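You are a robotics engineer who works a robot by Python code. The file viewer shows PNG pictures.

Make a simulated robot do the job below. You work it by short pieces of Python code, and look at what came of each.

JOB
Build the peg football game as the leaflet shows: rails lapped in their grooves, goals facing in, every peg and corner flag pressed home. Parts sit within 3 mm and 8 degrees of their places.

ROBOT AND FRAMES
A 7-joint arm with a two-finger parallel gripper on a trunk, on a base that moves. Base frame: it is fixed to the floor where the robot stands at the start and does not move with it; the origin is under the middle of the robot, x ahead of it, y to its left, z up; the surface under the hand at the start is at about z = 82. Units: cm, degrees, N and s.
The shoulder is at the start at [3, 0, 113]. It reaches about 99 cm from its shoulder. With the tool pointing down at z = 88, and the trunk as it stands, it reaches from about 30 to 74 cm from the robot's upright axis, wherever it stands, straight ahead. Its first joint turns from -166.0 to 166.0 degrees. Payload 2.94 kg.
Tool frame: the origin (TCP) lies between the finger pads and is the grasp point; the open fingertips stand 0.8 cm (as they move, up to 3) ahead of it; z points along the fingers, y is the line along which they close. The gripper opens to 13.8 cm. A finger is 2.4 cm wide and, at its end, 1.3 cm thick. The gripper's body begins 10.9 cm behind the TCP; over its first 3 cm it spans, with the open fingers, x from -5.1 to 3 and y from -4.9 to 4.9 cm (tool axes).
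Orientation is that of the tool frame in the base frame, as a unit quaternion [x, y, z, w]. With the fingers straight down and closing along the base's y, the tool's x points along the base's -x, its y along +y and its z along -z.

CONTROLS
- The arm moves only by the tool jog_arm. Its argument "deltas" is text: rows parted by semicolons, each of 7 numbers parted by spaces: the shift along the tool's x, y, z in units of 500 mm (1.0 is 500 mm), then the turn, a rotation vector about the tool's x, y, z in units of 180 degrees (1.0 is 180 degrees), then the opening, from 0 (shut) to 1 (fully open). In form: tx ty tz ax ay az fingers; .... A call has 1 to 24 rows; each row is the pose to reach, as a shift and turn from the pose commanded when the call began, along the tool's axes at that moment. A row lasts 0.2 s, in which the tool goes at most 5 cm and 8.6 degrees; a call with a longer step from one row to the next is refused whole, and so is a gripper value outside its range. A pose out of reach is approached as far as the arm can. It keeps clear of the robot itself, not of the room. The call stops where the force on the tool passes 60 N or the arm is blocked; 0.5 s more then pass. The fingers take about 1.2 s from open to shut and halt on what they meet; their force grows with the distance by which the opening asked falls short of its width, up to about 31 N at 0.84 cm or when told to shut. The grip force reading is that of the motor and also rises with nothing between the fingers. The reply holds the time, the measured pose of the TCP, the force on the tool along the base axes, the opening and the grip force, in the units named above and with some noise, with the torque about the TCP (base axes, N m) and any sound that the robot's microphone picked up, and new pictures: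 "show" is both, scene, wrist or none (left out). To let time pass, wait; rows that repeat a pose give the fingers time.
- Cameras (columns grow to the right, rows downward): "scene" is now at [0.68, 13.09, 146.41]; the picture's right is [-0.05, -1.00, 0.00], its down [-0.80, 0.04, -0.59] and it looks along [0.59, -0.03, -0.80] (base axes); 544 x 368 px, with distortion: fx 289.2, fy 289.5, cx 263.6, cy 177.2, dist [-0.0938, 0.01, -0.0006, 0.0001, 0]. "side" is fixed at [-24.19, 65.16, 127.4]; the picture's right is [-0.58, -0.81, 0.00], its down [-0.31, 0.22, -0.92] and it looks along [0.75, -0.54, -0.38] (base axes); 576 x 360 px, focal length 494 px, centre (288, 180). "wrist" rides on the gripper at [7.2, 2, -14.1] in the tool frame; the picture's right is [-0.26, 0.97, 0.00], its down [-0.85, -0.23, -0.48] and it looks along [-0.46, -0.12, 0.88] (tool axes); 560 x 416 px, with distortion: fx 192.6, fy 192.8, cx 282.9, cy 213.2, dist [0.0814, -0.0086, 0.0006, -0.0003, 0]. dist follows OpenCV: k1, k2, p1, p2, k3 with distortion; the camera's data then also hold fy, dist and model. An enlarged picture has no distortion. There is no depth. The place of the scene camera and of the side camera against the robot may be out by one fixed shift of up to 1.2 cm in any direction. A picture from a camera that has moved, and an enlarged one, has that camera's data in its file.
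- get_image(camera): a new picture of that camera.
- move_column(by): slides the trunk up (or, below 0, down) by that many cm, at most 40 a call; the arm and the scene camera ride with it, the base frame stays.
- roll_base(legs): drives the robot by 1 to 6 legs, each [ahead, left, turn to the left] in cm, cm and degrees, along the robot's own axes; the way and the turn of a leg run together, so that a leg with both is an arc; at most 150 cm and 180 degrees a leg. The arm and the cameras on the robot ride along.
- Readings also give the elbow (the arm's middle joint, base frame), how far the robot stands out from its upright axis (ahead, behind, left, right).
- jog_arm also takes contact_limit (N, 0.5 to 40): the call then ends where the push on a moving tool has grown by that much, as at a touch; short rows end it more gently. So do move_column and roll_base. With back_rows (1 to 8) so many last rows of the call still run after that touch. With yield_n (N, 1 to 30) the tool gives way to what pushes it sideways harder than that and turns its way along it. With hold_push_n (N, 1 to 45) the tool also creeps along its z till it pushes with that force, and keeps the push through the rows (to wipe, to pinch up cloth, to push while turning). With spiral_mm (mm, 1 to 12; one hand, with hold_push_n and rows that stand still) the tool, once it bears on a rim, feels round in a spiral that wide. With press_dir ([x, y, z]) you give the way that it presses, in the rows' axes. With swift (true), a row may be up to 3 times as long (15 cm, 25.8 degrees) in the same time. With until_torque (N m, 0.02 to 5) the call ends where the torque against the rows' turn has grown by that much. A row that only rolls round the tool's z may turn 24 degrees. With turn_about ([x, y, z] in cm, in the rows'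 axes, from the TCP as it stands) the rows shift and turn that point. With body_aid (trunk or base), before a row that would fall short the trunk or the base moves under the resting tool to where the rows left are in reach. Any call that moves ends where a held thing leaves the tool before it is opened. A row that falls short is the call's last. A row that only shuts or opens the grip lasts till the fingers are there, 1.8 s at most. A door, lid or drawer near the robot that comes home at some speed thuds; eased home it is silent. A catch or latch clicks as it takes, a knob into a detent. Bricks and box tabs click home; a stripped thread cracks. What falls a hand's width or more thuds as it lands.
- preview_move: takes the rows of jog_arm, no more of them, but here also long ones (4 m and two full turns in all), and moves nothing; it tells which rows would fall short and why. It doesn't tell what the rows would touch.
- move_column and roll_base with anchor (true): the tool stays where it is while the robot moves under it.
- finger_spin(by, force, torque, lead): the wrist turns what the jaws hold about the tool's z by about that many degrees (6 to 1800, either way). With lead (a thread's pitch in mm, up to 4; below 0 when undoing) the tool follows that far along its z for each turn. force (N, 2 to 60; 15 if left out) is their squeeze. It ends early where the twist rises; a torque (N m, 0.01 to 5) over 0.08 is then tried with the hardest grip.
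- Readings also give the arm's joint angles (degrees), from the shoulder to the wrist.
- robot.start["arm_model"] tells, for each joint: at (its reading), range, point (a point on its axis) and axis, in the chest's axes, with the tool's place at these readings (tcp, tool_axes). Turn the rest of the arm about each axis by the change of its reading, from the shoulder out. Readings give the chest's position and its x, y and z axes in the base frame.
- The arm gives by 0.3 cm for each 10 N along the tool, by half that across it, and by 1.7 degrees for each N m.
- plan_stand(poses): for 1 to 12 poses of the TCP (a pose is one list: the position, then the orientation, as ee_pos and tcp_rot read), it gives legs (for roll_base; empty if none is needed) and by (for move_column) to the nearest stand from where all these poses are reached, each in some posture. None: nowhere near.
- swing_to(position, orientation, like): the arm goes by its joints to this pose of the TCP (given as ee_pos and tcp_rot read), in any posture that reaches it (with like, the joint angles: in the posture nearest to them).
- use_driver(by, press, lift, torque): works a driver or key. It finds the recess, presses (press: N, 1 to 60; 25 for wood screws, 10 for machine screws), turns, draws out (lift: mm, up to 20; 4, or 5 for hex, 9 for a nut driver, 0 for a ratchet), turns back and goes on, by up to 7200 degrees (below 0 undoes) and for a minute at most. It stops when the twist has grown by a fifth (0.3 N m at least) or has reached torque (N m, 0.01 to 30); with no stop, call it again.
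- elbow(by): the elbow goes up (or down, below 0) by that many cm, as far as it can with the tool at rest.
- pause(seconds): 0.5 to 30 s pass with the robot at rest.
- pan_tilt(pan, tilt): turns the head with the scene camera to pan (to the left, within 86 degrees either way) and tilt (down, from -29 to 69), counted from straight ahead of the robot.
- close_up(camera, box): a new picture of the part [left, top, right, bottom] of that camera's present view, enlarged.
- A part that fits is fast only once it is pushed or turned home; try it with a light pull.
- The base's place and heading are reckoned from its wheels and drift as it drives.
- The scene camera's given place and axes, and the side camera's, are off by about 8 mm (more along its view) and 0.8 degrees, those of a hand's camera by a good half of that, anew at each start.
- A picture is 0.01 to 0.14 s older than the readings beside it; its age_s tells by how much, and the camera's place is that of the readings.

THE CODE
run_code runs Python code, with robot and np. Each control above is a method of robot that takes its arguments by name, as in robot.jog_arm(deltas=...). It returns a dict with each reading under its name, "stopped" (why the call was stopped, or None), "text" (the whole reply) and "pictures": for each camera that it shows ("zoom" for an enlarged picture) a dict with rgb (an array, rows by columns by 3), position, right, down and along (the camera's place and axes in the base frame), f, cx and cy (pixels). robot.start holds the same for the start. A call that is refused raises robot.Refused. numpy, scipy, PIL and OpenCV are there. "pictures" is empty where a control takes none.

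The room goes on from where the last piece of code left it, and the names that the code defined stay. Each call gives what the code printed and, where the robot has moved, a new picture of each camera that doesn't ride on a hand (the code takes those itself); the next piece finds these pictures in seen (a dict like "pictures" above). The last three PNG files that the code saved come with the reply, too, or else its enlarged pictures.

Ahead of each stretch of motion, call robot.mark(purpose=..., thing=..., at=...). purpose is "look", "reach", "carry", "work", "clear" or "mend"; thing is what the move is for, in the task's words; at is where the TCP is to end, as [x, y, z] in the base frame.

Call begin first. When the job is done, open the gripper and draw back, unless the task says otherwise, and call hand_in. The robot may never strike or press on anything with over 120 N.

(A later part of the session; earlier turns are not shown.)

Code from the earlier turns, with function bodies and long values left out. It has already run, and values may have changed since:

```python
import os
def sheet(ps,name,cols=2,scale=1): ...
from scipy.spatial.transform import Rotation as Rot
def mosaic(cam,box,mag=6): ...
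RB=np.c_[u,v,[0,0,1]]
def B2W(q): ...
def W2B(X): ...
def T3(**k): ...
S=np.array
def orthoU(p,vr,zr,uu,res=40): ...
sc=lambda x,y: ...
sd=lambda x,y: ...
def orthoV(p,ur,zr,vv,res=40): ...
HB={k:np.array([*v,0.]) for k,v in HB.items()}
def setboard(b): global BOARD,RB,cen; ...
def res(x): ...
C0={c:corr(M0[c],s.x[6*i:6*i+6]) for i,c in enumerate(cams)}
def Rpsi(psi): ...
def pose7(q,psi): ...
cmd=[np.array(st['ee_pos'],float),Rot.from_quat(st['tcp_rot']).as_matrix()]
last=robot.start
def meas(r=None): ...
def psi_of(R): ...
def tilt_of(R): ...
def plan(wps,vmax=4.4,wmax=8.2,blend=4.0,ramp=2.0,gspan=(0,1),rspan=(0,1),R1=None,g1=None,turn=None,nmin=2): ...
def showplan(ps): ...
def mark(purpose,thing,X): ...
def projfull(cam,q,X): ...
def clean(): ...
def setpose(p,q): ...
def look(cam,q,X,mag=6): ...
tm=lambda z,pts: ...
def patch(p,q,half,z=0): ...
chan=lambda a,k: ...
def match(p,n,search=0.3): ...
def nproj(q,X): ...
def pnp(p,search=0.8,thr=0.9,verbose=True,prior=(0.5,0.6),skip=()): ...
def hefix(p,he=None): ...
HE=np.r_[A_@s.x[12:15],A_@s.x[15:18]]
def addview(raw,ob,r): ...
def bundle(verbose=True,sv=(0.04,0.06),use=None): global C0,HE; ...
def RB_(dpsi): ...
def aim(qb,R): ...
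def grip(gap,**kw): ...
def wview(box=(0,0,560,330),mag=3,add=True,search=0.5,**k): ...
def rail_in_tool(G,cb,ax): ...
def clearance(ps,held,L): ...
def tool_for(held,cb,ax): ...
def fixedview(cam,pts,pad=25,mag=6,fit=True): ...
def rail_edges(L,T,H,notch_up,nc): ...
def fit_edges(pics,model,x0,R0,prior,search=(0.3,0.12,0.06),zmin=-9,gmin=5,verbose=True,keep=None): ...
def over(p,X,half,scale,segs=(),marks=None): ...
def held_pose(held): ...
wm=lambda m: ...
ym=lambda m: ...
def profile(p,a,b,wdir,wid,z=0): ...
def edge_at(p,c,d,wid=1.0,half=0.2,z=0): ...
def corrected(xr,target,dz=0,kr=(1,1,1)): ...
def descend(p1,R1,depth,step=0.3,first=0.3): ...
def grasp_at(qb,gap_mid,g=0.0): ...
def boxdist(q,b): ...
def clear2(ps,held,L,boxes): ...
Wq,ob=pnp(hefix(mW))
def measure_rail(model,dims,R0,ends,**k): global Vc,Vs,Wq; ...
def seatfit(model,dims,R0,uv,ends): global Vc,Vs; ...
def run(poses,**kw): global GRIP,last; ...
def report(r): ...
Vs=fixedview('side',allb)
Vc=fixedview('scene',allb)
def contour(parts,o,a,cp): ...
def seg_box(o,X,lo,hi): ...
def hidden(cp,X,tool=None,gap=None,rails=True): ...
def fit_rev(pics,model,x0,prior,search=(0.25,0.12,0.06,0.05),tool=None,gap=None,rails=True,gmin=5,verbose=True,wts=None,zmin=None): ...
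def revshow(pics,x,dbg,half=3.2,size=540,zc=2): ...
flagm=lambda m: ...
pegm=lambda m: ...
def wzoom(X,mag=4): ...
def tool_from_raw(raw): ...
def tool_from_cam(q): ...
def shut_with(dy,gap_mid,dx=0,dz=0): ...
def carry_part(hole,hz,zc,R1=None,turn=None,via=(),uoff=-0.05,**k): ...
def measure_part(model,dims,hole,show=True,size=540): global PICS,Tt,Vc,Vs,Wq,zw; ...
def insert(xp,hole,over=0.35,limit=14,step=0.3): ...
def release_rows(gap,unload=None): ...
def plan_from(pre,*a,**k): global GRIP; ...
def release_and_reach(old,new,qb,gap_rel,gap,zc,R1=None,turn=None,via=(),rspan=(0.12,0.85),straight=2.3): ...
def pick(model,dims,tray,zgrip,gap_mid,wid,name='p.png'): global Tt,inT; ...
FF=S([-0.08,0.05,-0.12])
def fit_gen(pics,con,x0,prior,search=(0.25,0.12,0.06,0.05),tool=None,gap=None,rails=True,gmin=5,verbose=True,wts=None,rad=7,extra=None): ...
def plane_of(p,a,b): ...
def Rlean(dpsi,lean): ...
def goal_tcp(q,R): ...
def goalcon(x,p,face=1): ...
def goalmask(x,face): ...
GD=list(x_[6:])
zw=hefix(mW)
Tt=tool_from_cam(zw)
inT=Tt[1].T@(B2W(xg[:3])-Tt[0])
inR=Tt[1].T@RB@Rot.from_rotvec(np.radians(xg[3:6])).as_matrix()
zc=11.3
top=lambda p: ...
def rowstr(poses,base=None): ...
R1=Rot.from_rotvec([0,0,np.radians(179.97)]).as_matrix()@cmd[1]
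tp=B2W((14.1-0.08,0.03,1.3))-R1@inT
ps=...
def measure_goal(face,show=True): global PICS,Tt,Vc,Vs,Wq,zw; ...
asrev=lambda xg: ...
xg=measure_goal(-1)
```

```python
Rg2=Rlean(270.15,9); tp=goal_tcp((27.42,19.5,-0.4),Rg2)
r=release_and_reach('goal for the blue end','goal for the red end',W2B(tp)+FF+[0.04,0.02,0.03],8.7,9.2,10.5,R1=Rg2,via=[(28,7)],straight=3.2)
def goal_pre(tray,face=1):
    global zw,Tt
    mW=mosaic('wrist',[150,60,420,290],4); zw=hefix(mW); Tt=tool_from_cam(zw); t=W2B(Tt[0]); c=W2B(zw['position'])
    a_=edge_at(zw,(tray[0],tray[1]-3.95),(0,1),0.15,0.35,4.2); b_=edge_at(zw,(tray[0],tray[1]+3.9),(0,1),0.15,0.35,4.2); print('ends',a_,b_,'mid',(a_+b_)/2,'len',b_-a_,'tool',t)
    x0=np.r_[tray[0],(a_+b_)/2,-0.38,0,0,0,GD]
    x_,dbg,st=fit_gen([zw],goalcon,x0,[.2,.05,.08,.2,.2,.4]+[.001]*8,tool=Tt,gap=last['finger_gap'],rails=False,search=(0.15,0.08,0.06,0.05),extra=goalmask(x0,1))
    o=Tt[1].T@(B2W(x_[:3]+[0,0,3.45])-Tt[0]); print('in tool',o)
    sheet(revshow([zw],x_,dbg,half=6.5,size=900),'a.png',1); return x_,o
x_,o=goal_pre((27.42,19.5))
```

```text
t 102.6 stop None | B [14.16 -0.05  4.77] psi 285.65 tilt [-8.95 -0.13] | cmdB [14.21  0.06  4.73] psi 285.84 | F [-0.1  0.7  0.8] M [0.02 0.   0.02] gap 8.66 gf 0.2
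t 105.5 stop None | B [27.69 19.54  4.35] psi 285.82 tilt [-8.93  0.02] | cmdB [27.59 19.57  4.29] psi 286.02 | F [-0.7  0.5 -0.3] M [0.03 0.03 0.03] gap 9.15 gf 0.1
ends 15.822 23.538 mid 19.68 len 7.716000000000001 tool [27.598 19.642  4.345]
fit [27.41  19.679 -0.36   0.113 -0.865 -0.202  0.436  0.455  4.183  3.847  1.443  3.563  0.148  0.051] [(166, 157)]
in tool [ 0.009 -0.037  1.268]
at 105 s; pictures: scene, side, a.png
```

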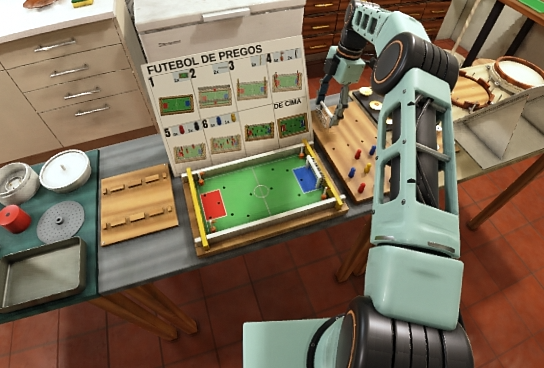

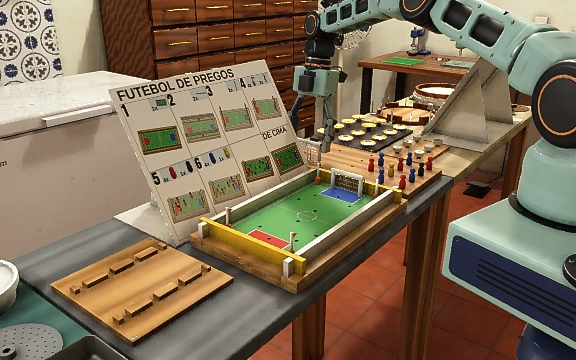

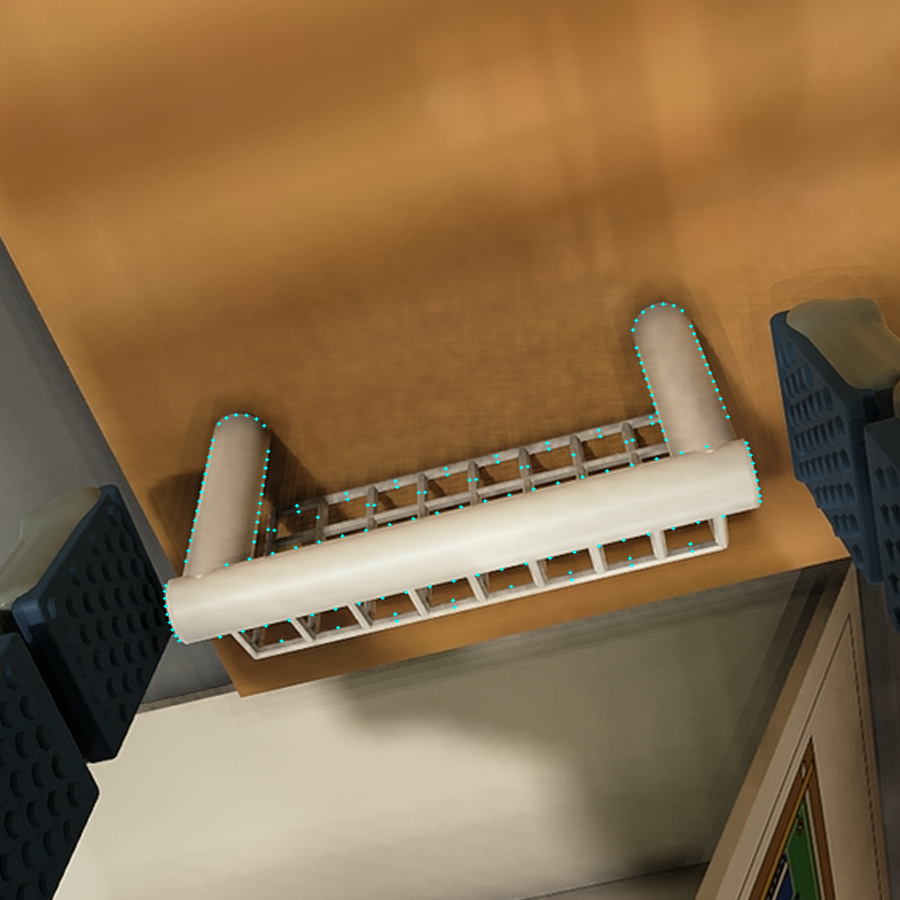

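```python
inT=Tt[1].T@(B2W(x_[:3])-Tt[0]); inR=Tt[1].T@RB@Rot.from_rotvec(np.radians(x_[3:6])).as_matrix()
r=shut_with(0,8.4); assert 7.5<r['finger_gap']<7.9
mW=mosaic('wrist',[150,60,420,290],4); zw=hefix(mW); Tt=tool_from_cam(zw)
x0=np.r_[W2B(Tt[0]+Tt[1]@inT),np.degrees(Rot.from_matrix(RB.T@Tt[1]@inR).as_rotvec()),GD]
xg,dbg,st=fit_gen([zw],goalcon,x0,[.1,.1,.05,.3,.8,.4]+[.001]*8,tool=Tt,gap=last['finger_gap'],rails=False,search=(0.1,0.06,0.05,0.05),extra=goalmask(x0,1))
inT=Tt[1].T@(B2W(xg[:3])-Tt[0]); inR=Tt[1].T@RB@Rot.from_rotvec(np.radians(xg[3:6])).as_matrix(); print(inT)
ps,tp=carry_part((-14.1,0),1.3,12.0,via=[(26,4)],uoff=-0.05)
print(len(ps))
mark('carry','goal for the red end',tp-[0,0,1.3])
r=run(ps)
xg=measure_goal(1)
```

```text
t 106.8 stop None | B [27.68 19.54  4.37] psi 285.82 tilt [-8.93  0.02] | cmdB [27.59 19.57  4.29] psi 286.02 | F [-0.1 -0.1  0.1] M [ 0.    0.   -0.01] gap 7.69 gf 30.5
    {'mean force': [0.03, 0.08, -0.05]}
fit [27.41  19.662 -0.406  0.145 -1.192 -0.271  0.435  0.455  4.183  3.847  1.443  3.563  0.148  0.051] [(178, 177)]
[ 0.561 -0.017  4.739]
19
t 111.1 stop None | B [-13.94  -0.05   6.09] psi 285.83 tilt [-9.    0.11] | cmdB [-13.96  -0.02   6.07] psi 286.02 | F [-0.3  0.9 -0.4] M [-0.03 -0.04 -0.01] gap 7.69 gf 30.2
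pnp n=8 rms 0.009 max 0.017 cm corr [ 0.077  0.15  -0.015 -0.085  0.002  0.076]
by the hand [-14.136  -0.044   1.379] [ 0.092 -1.3   -0.174] tool [-13.963  -0.055   6.149]
fit [-14.105  -0.046   1.398   0.057  -1.346   0.02    0.437   0.455   4.183   3.846   1.444   3.563   0.148   0.05 ] [(175, 146), (165, 161), (125, 68)]
at 111 s; pictures: scene, side, a.png
```

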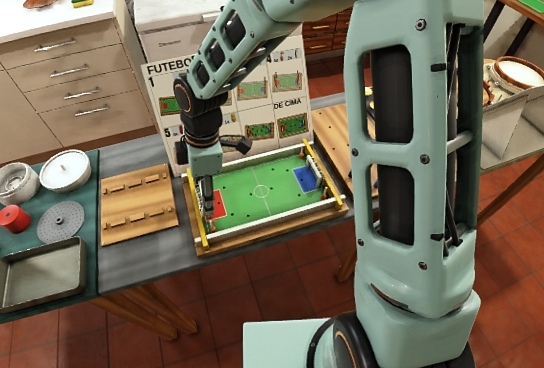

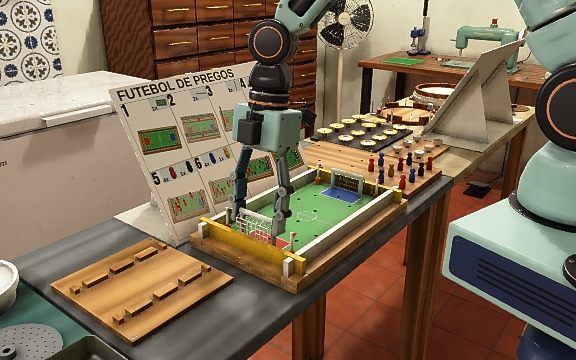

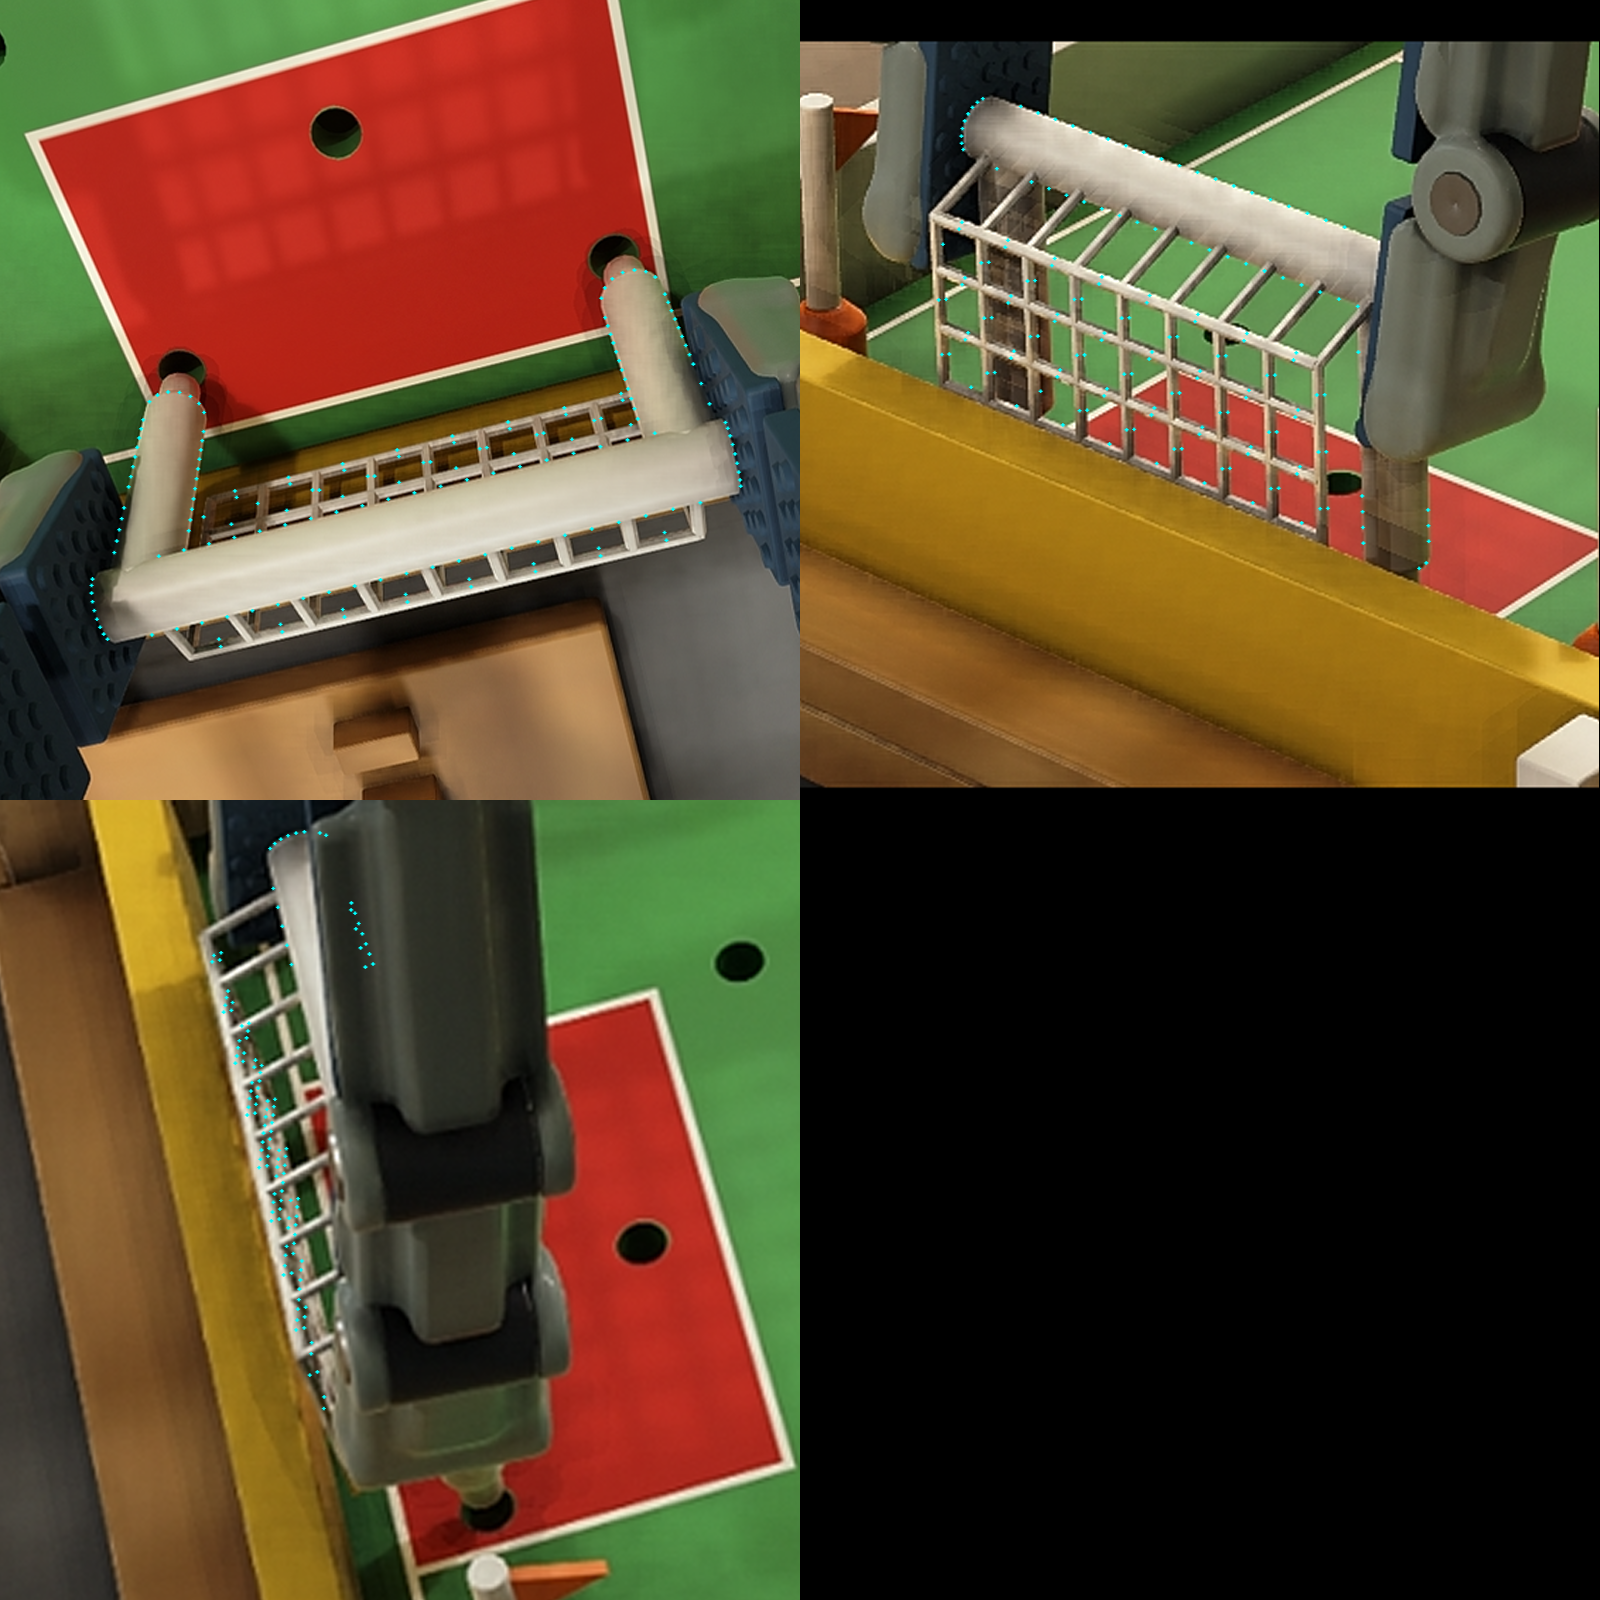

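```python
p1,R1=corrected(xg,(-14.11,0.0),kr=(0,0.8,0))
mark('work','goal for the red end',p1-[0,0,1.4]); z0=meas()[0][2]
r=run(descend(p1,R1,xg[2]+0.4,step=0.28,first=0.1),contact_limit=18); print('sank',z0-meas()[0][2])
xg=measure_goal(1)
```

```text
t 112.9 stop None | B [-13.82   0.06   4.8 ] psi 285.82 tilt [-10.07   0.02] | cmdB [-13.88   0.03   4.27] psi 286.02 | F [ 0.8  0.5 10.4] M [-0.07 -0.    0.04] gap 7.69 gf 30.2
sank 1.289999999999992
pnp n=7 rms 0.006 max 0.011 cm corr [-0.061  0.065  0.054 -0.171 -0.203 -0.026]
by the hand [-14.104   0.056  -0.02 ] [ 0.241 -0.208 -0.233] tool [-13.841   0.033   4.746]
fit [-14.084   0.05    0.012   0.097  -0.163  -0.018   0.437   0.453   4.182   3.846   1.444   3.563   0.148   0.052] [(178, 151), (100, 96), (133, 80)]
at 113 s; pictures: scene, side, a.png
```

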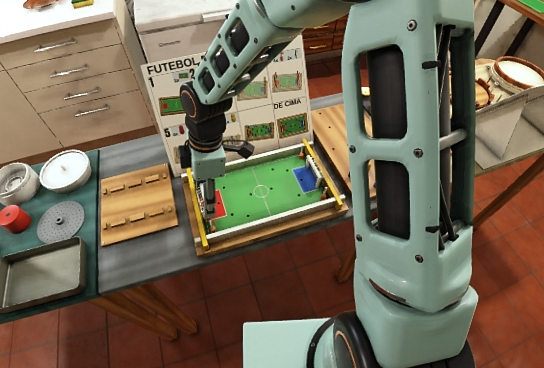

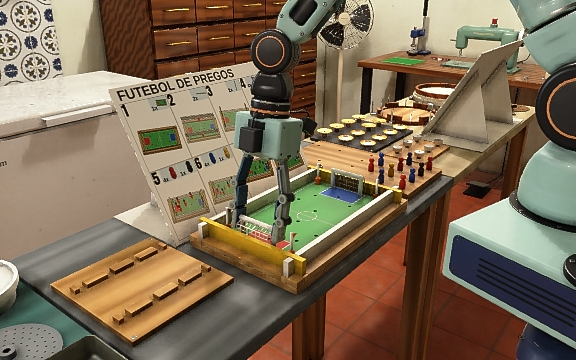

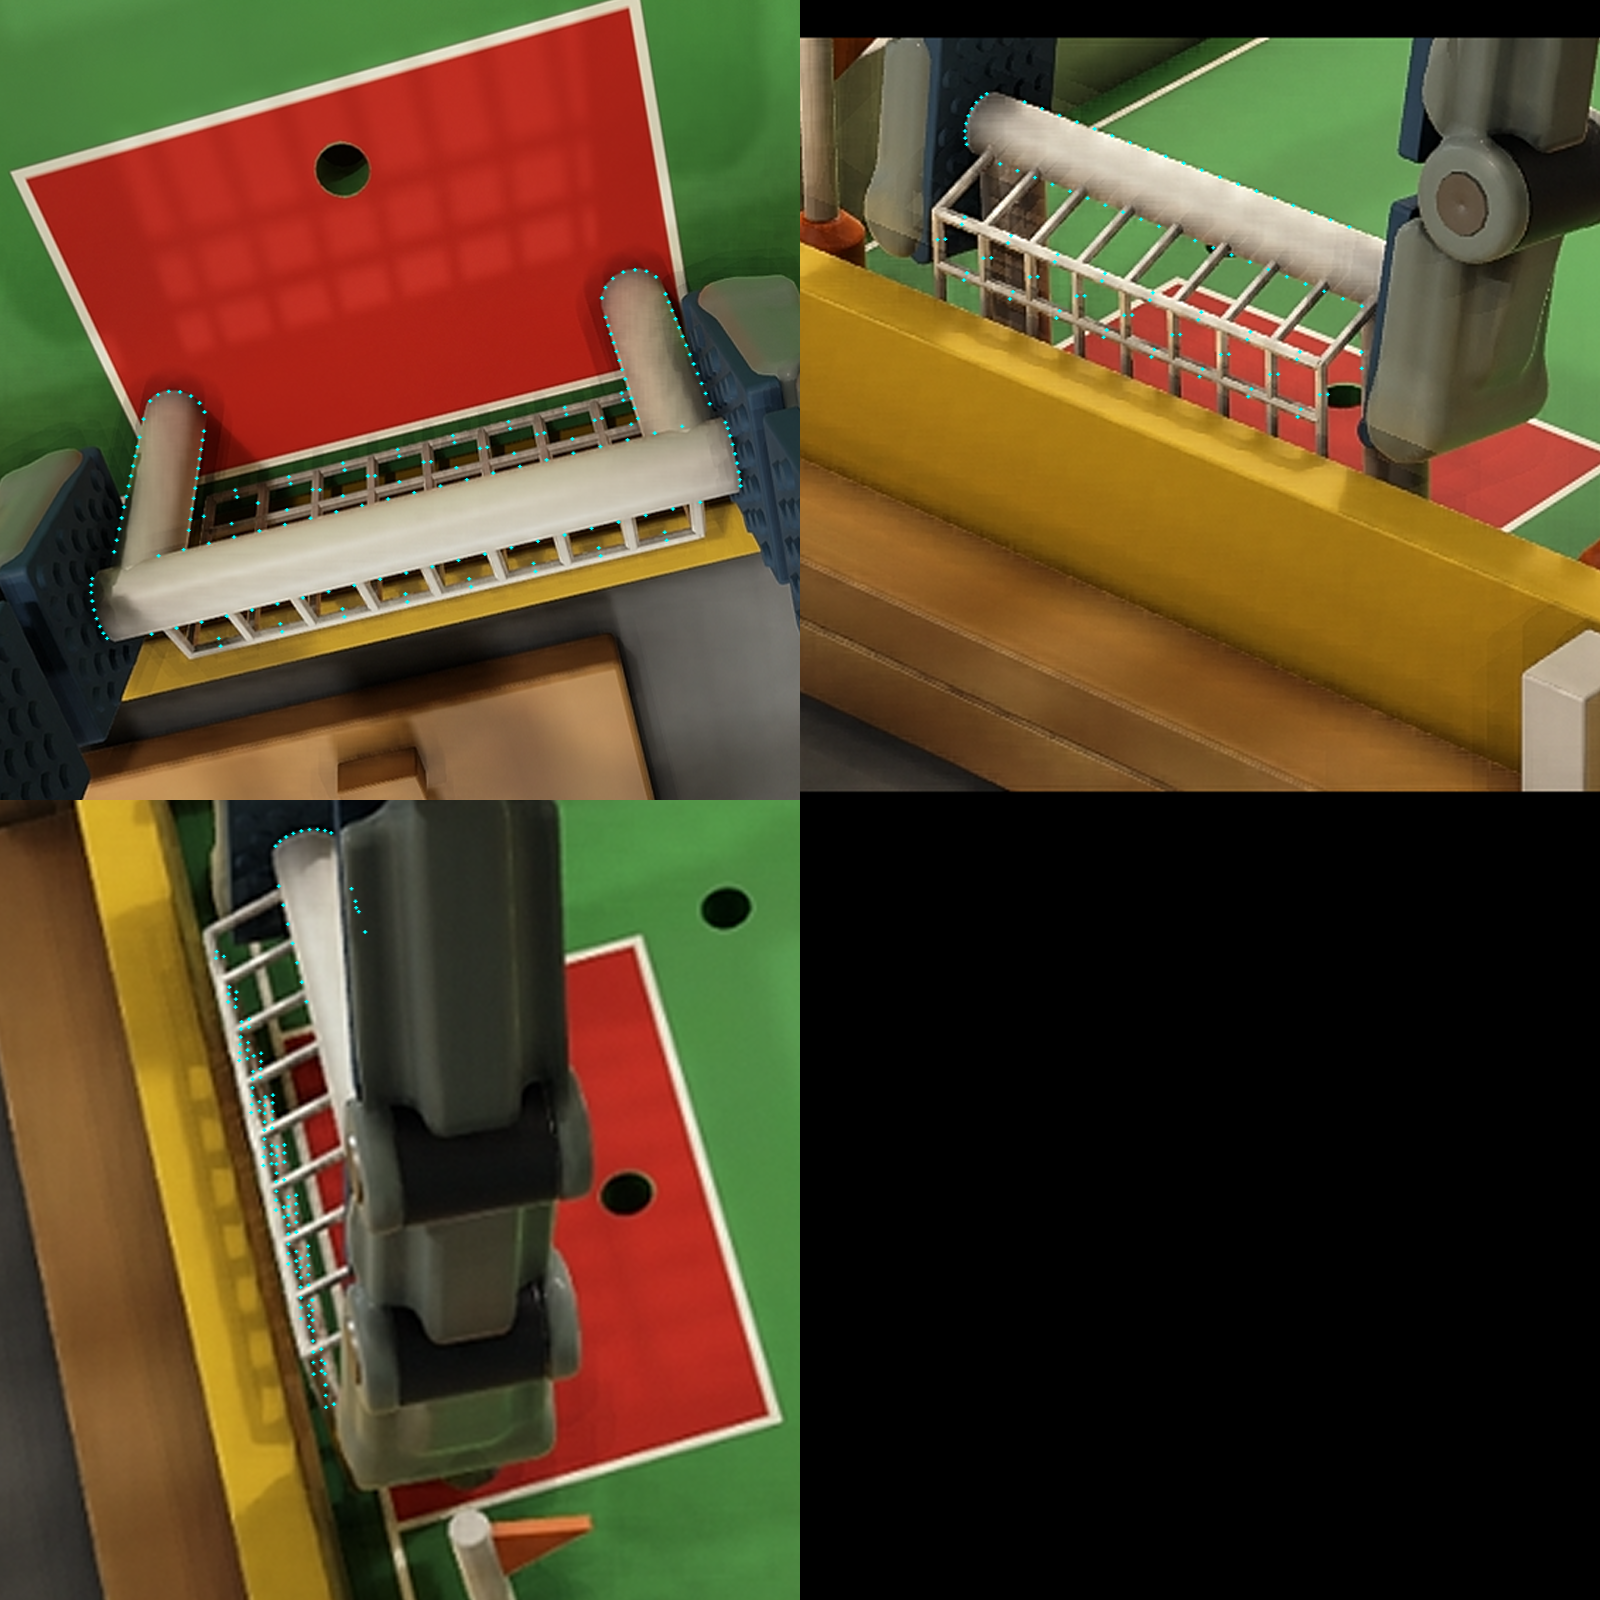

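```python
x=bundle(verbose=False,sv=(0.07,0.07)); print(BOARD,HE)
Tt=(meas()[0],meas()[1])
PG=[0.698,0.62,2.66]
TP=dict(redA=(29.3,2.4),redB=(34.1,-2.8),redC=(24.5,-8.0),redD=(38.9,-8.0),black=(34.1,-8.0),blueA=(34.1,2.4),blueB=(24.5,-2.8),blueC=(38.9,-2.8),blueD=(29.3,-8.0),yellow=(29.3,-2.8))
r=release_and_reach('goal for the red end','black keeper',S([*TP['black'],2.75])+FF,8.7,2.8,10.0,R1=RB_(270.15),straight=3.3)
pick(pegm,PG,TP['black'],1.0,2.1,(1.15,1.6))
```

```text
[43.329 12.675 84.626 15.919] [0.203 0.271 0.274 0.392 0.332 0.032]
t 113.7 stop None | B [-13.86  -0.07   4.64] psi 285.82 tilt [-10.07   0.02] | cmdB [-13.88   0.05   4.68] psi 286.02 | F [-0.3 -0.3 -0.2] M [-0.02 -0.02  0.04] gap 8.65 gf 0.0
t 117.4 stop None | B [34.21 -8.21  2.81] psi 286.17 tilt [ 0.16 -0.02] | cmdB [34.02 -7.95  2.63] psi 286.07 | F [ 0.  -0.2 -0.4] M [-0.01  0.02  0.  ] gap 2.85 gf 0.2
fit [34.067 -7.908 -0.417  0.128 -0.047  0.698  0.62   2.66 ] [(46, 45)]
in tool [-0.043 -0.143  2.227]
t 118.1 stop None | B [34.17 -7.93  2.83] psi 286.17 tilt [ 0.16 -0.02] | cmdB [34.02 -7.85  2.63] psi 286.07 | F [0.4 0.3 0.6] M [0.02 0.   0.  ] gap 1.4 gf 30.6
fit [33.976 -7.94  -0.403  0.195  0.109  0.698  0.62   2.66 ] [(30, 28)]
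held at [-0.116 -0.035  3.227]
at 118 s; pictures: scene, side, p.png
```

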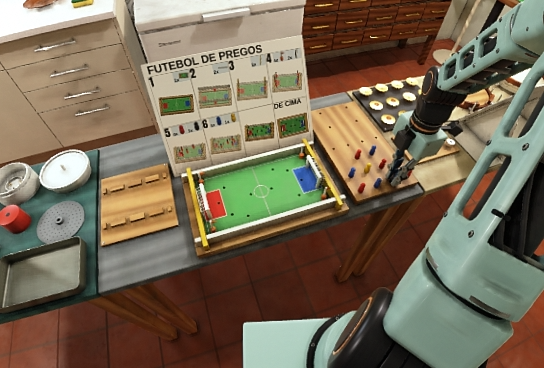

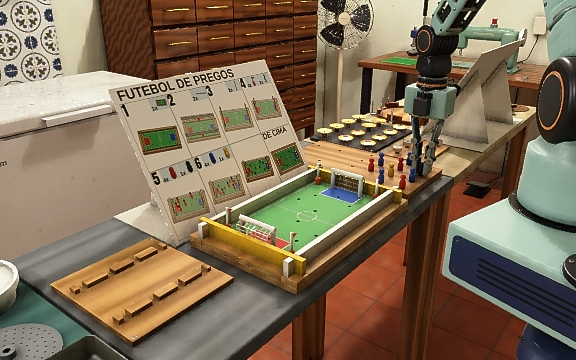

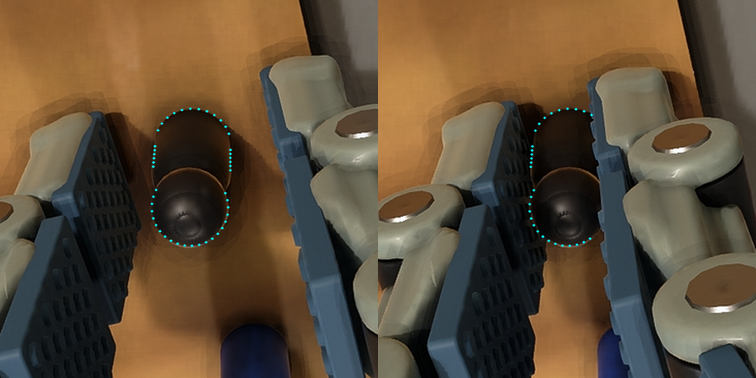

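```python
ps,tp=carry_part(HB['kL'],1.3,10.2,uoff=-0.05)
mark('carry','black keeper',tp-[0,0,1.3])
r=run(ps)
xp=measure_part(pegm,PG,HB['kL'])
```

```text
t 121.9 stop None | B [-11.08  -0.1    4.47] psi 286.17 tilt [ 0.16 -0.02] | cmdB [-11.13  -0.04   4.53] psi 286.07 | F [0.7 0.1 0. ] M [ 0.03 -0.03  0.  ] gap 1.4 gf 30.8
pnp n=9 rms 0.009 max 0.016 cm corr [ 0.028 -0.062 -0.127  0.052  0.008 -0.018]
by the hand [-11.224  -0.041   1.193] tool [-11.119  -0.083   4.421] tilt [0.204 0.126]
fit [-11.178  -0.057   1.28   -0.18    0.008   0.698   0.62    2.66 ] [(28, 22), (15, 15), (0, 0)]
at 122 s; pictures: scene, side, a.png
```

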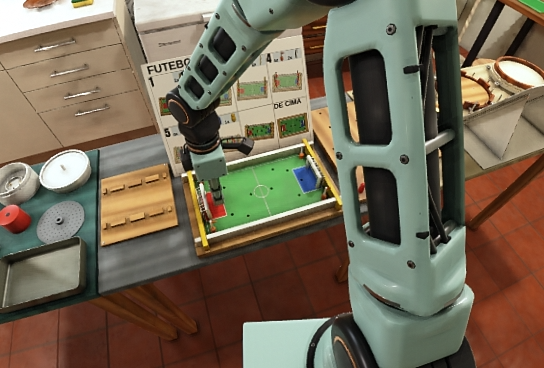

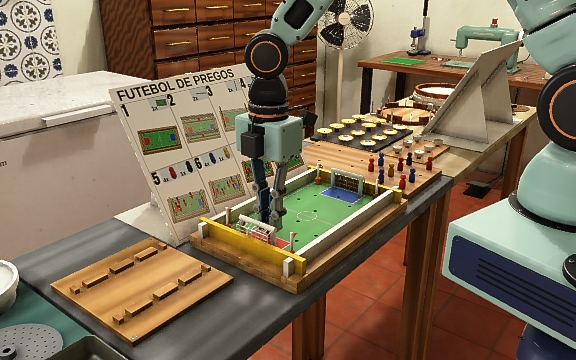

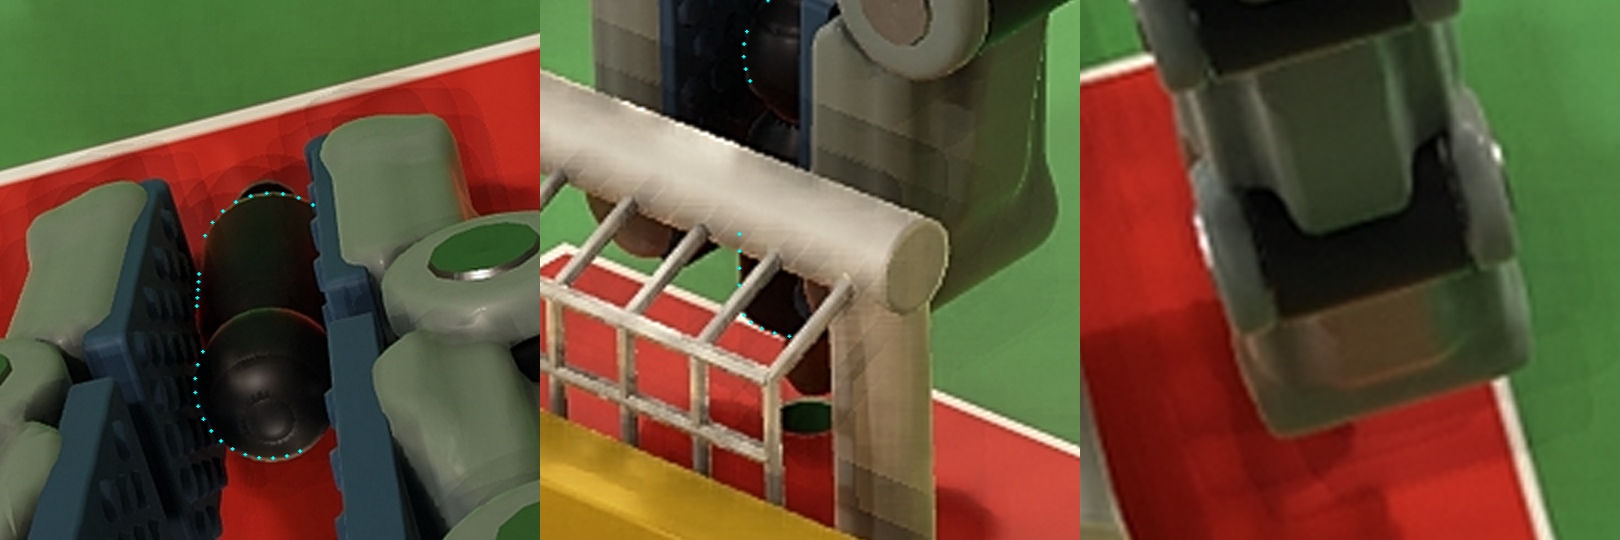

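```python
mark('work','black keeper',cmd[0]-[0,0,1.3])
r=insert(xp,HB['kL'],over=0.42)
xp=measure_part(pegm,PG,HB['kL'])
```

```text
t 123.7 stop None | B [-11.12   0.15   3.21] psi 286.17 tilt [0.18 0.14] | cmdB [-11.16   0.02   2.83] psi 286.07 | F [ 0.6 -0.4  7.5] M [-0.02 -0.02  0.04] gap 1.4 gf 30.5
    {'heard': 'snap'}
trim [-0.025  0.057] sank 1.26 of 1.28
pnp n=9 rms 0.010 max 0.017 cm corr [-0.213 -0.049 -0.074 -0.079 -0.028  0.018]
by the hand [-11.203   0.032  -0.004] tool [-11.101  -0.016   3.224] tilt [0.242 0.221]
fit [-11.221   0.04    0.015   0.846  -0.109   0.698   0.62    2.66 ] [(30, 25), (13, 6), (0, 0)]
at 124 s; pictures: scene, side, a.png
```

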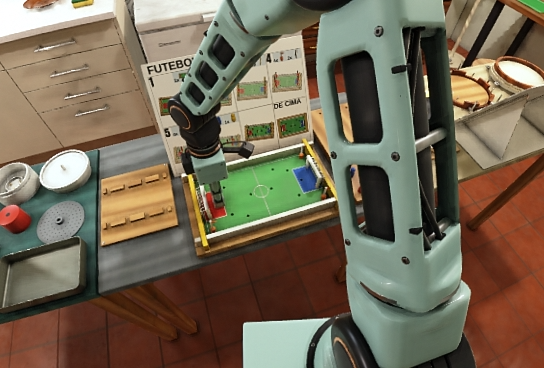

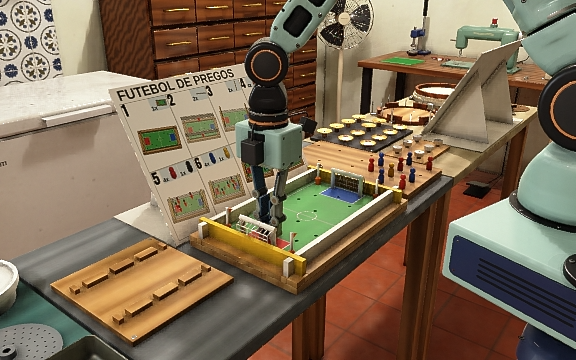

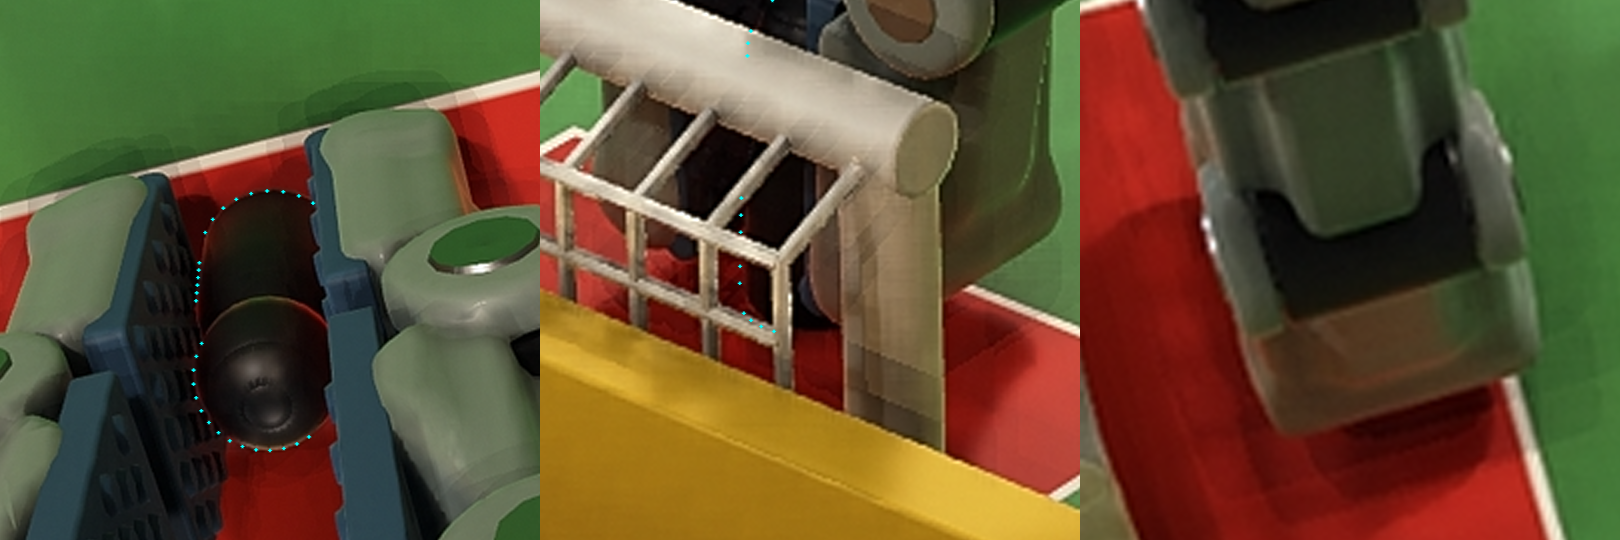

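```python
def peg_cycle(old,new,key,hole,straight=3.3,zc_empty=9.4,zc=10.2):
    global xp
    r=release_and_reach(old,new,S([*TP[key],2.75])+FF+[-0.02,0.02,0],2.4,2.8,zc_empty,R1=RB_(270.15),straight=straight)
    assert r['stopped'] is None
    pick(pegm,PG,TP[key],1.0,2.1,(1.2,1.55))
    ps,tp=carry_part(HB[hole],1.3,zc,uoff=-0.06)
    mark('carry',new,tp-[0,0,1.3])
    r=run(ps); assert r['stopped'] is None and 1.2<r['finger_gap']<1.55
    xp=measure_part(pegm,PG,HB[hole],size=400); os.replace('a.png','h.png')
    est=W2B(Tt[0]+Tt[1]@inT)
    assert np.abs(est[:2]-xp[:2]).max()<0.1 and abs(est[2]-xp[2])<0.15 and np.abs(xp[:2]-HB[hole][:2]).max()<0.35 and np.abs(xp[3:5]).max()<2
    mark('work',new,cmd[0]-[0,0,1.3])
    r=insert(xp,HB[hole],over=0.42)
    xp=measure_part(pegm,PG,HB[hole],size=400)
    assert 'snap' in str(r.get('heard')) and xp[2]<0.12,'not home'
    print('HOME',new)
peg_cycle('black keeper','first red peg','redC','r2')
```

```text
t 124.4 stop None | B [-11.07   0.02   3.2 ] psi 286.17 tilt [0.18 0.14] | cmdB [-11.16   0.02   3.1 ] psi 286.07 | F [-0.4  0.2  0.6] M [0.01 0.02 0.02] gap 2.36 gf 0.2
t 127.7 stop None | B [24.48 -7.96  2.77] psi 286.26 tilt [ 0.07 -0.09] | cmdB [24.4  -7.93  2.63] psi 286.07 | F [0.2 0.8 1.3] M [-0.04 -0.02 -0.02] gap 2.89 gf 0.0
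fit [24.481 -8.03  -0.369  0.003  0.11   0.699  0.62   2.66 ] [(46, 45)]
in tool [0.05  0.006 2.191]
t 128.6 stop None | B [24.49 -8.    2.78] psi 286.26 tilt [0.09 0.07] | cmdB [24.4  -7.98  2.63] psi 286.07 | F [-0.3 -0.1 -0.3] M [-0.   -0.01  0.04] gap 1.39 gf 30.5
fit [24.521 -7.925 -0.467  0.191 -0.006  0.698  0.62   2.66 ] [(30, 30)]
held at [ 0.016 -0.03   3.194]
t 131.9 stop None | B [-8.91 -4.14  4.64] psi 286.26 tilt [0.09 0.07] | cmdB [-8.88 -4.23  4.49] psi 286.07 | F [-0.7  0.2 -0.1] M [-0.01 -0.03 -0.02] gap 1.39 gf 30.3
pnp n=10 rms 0.005 max 0.009 cm corr [-0.046 -0.009 -0.031  0.064 -0.115 -0.026]
by the hand [-8.912 -4.23   1.407] tool [-8.929 -4.257  4.602] tilt [ 0.044 -0.041]
fit [-8.878 -4.235  1.468 -0.471 -0.148  0.698  0.62   2.66 ] [(29, 22), (15, 14), (0, 0)]
t 134.0 stop stopped in row 7: the force on the tool changed by as much as was asked; the commanded pose now lies on the row's line, as far along as the tool got | B [-8.82 -4.12  3.13] psi 286.26 tilt [0.09 0.07] | cmdB [-8.8  -4.2   3.13] psi 286.07 | F [0.6 0.4 0.5] M [-0.01 -0.02 -0.03] gap 1.39 gf 30.8
    {'heard': 'snap'}
trim [0.071 0.033] sank 1.51 of 1.47
pnp n=10 rms 0.005 max 0.009 cm corr [-0.03  -0.071  0.01   0.059 -0.08   0.038]
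pnp: too few 2
by the hand [-8.77  -4.184 -0.051] tool [-8.792 -4.211  3.144] tilt [ 0.116 -0.045]
fit [-8.803 -4.177 -0.012  1.917 -0.629  0.698  0.62   2.66 ] [(29, 26), (16, 12), (0, 0)]
HOME first red peg
at 134 s; pictures: scene, side, p.png, h.png, a.png
```

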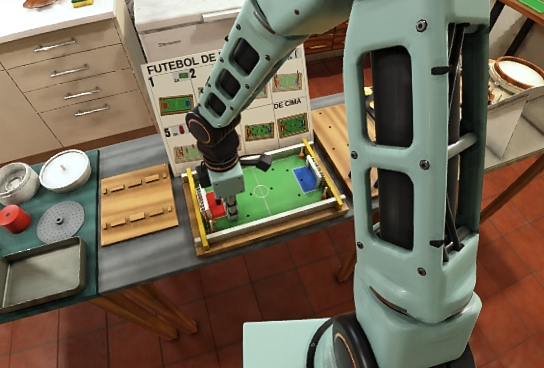

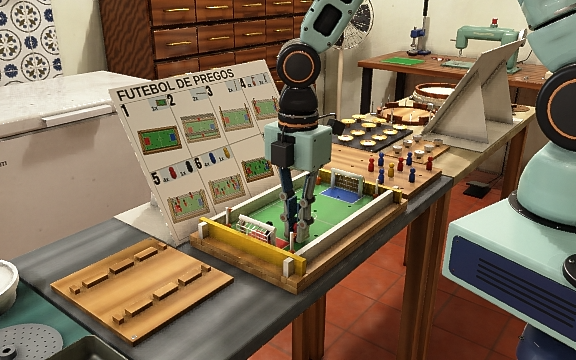

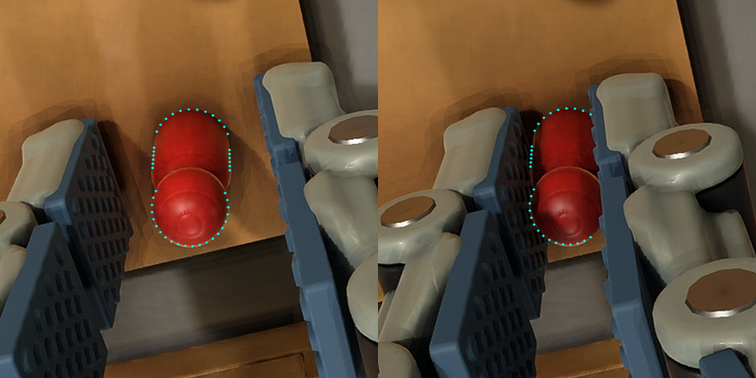

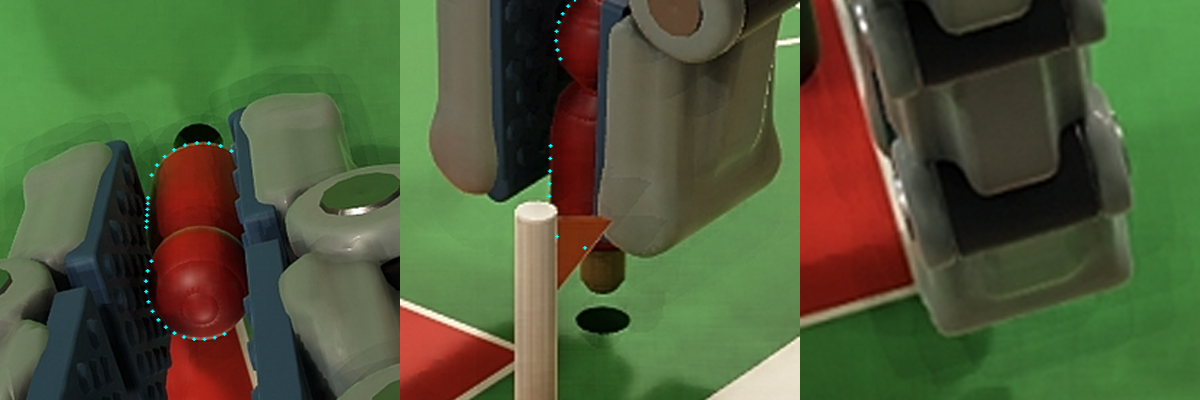

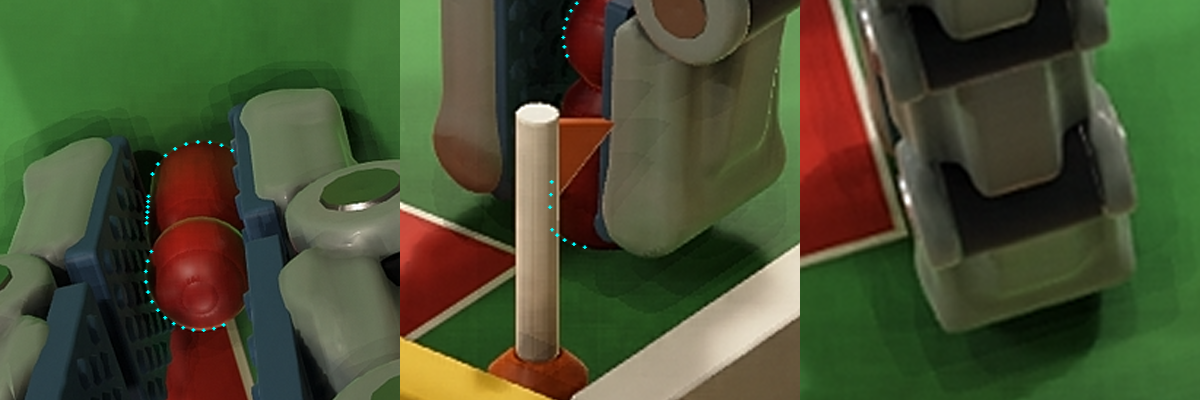

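```python
def insert(xp,hole,over=0.35,limit=14,step=0.3,bias=(-0.04,-0.015)):
    tip=xp[:2]-0.9*np.tan(np.radians(xp[3:5]))
    d=S([*(S(hole[:2])-tip+bias),0]); p1=cmd[0]+RB@d; z0=meas()[0][2]
    r=run(descend(p1,cmd[1].copy(),xp[2]+over,step=step,first=0.15),contact_limit=limit)
    print('trim',d[:2],'sank %.2f of %.2f'%(z0-meas()[0][2],xp[2])); return r
peg_cycle('first red peg','second red peg','redA','r1')
```

```text
t 134.8 stop None | B [-8.83 -4.13  3.13] psi 286.26 tilt [0.09 0.07] | cmdB [-8.8  -4.2   3.13] psi 286.07 | F [ 0.9 -0.7  0.1] M [-0.03 -0.01  0.01] gap 2.33 gf 0.5
    {'mean force': [0.27, -0.21, -0.07]}
t 138.2 stop None | B [29.32  2.28  2.51] psi 286.42 tilt [0.18 0.14] | cmdB [29.2   2.47  2.63] psi 286.07 | F [ 0.5 -1.4 -0.4] M [ 0.02 -0.01  0.01] gap 2.76 gf 0.0
fit [29.331  2.352 -0.346 -0.006  0.16   0.699  0.62   2.66 ] [(46, 46)]
in tool [-0.02  -0.055  1.993]
t 139.4 stop None | B [29.3   2.38  2.65] psi 286.42 tilt [0.18 0.14] | cmdB [29.2   2.48  2.63] psi 286.07 | F [ 0.4 -1.4 -0.5] M [ 0.02 -0.01  0.  ] gap 1.4 gf 30.7
fit [29.286  2.385 -0.231  0.115 -0.236  0.698  0.62   2.66 ] [(29, 29)]
held at [ 0.077 -0.017  3.001]
t 142.8 stop None | B [-8.96  4.14  4.2 ] psi 286.26 tilt [ 0.14 -0.18] | cmdB [-8.94  4.18  4.3 ] psi 286.07 | F [0.3 0.6 0. ] M [ 0.02  0.03 -0.03] gap 1.4 gf 30.9
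pnp n=7 rms 0.011 max 0.021 cm corr [-0.007 -0.063  0.112  0.004 -0.184  0.062]
by the hand [-8.884  4.046  1.306] tool [-8.967  4.03   4.306] tilt [ 0.118 -0.043]
fit [-8.881  4.043  1.279 -0.444 -0.09   0.698  0.62   2.66 ] [(27, 24), (16, 15), (0, 0)]
t 144.4 stop None | B [-8.9   4.22  3.04] psi 286.26 tilt [ 0.07 -0.09] | cmdB [-8.9   4.32  2.6 ] psi 286.07 | F [ 0.3 -1.9 11.6] M [-0.02 -0.01  0.  ] gap 1.4 gf 31.2
    {'heard': 'snap'}
trim [0.034 0.141] sank 1.16 of 1.28
pnp n=7 rms 0.011 max 0.023 cm corr [-0.066 -0.059  0.101  0.093 -0.196 -0.015]
by the hand [-8.802  4.214  0.046] tool [-8.886  4.194  3.047] tilt [0.126 0.038]
fit [-8.812  4.218  0.016 -0.145 -0.215  0.698  0.62   2.66 ] [(30, 30), (11, 11), (0, 0)]
HOME second red peg
at 144 s; pictures: scene, side, p.png, h.png, a.png
```

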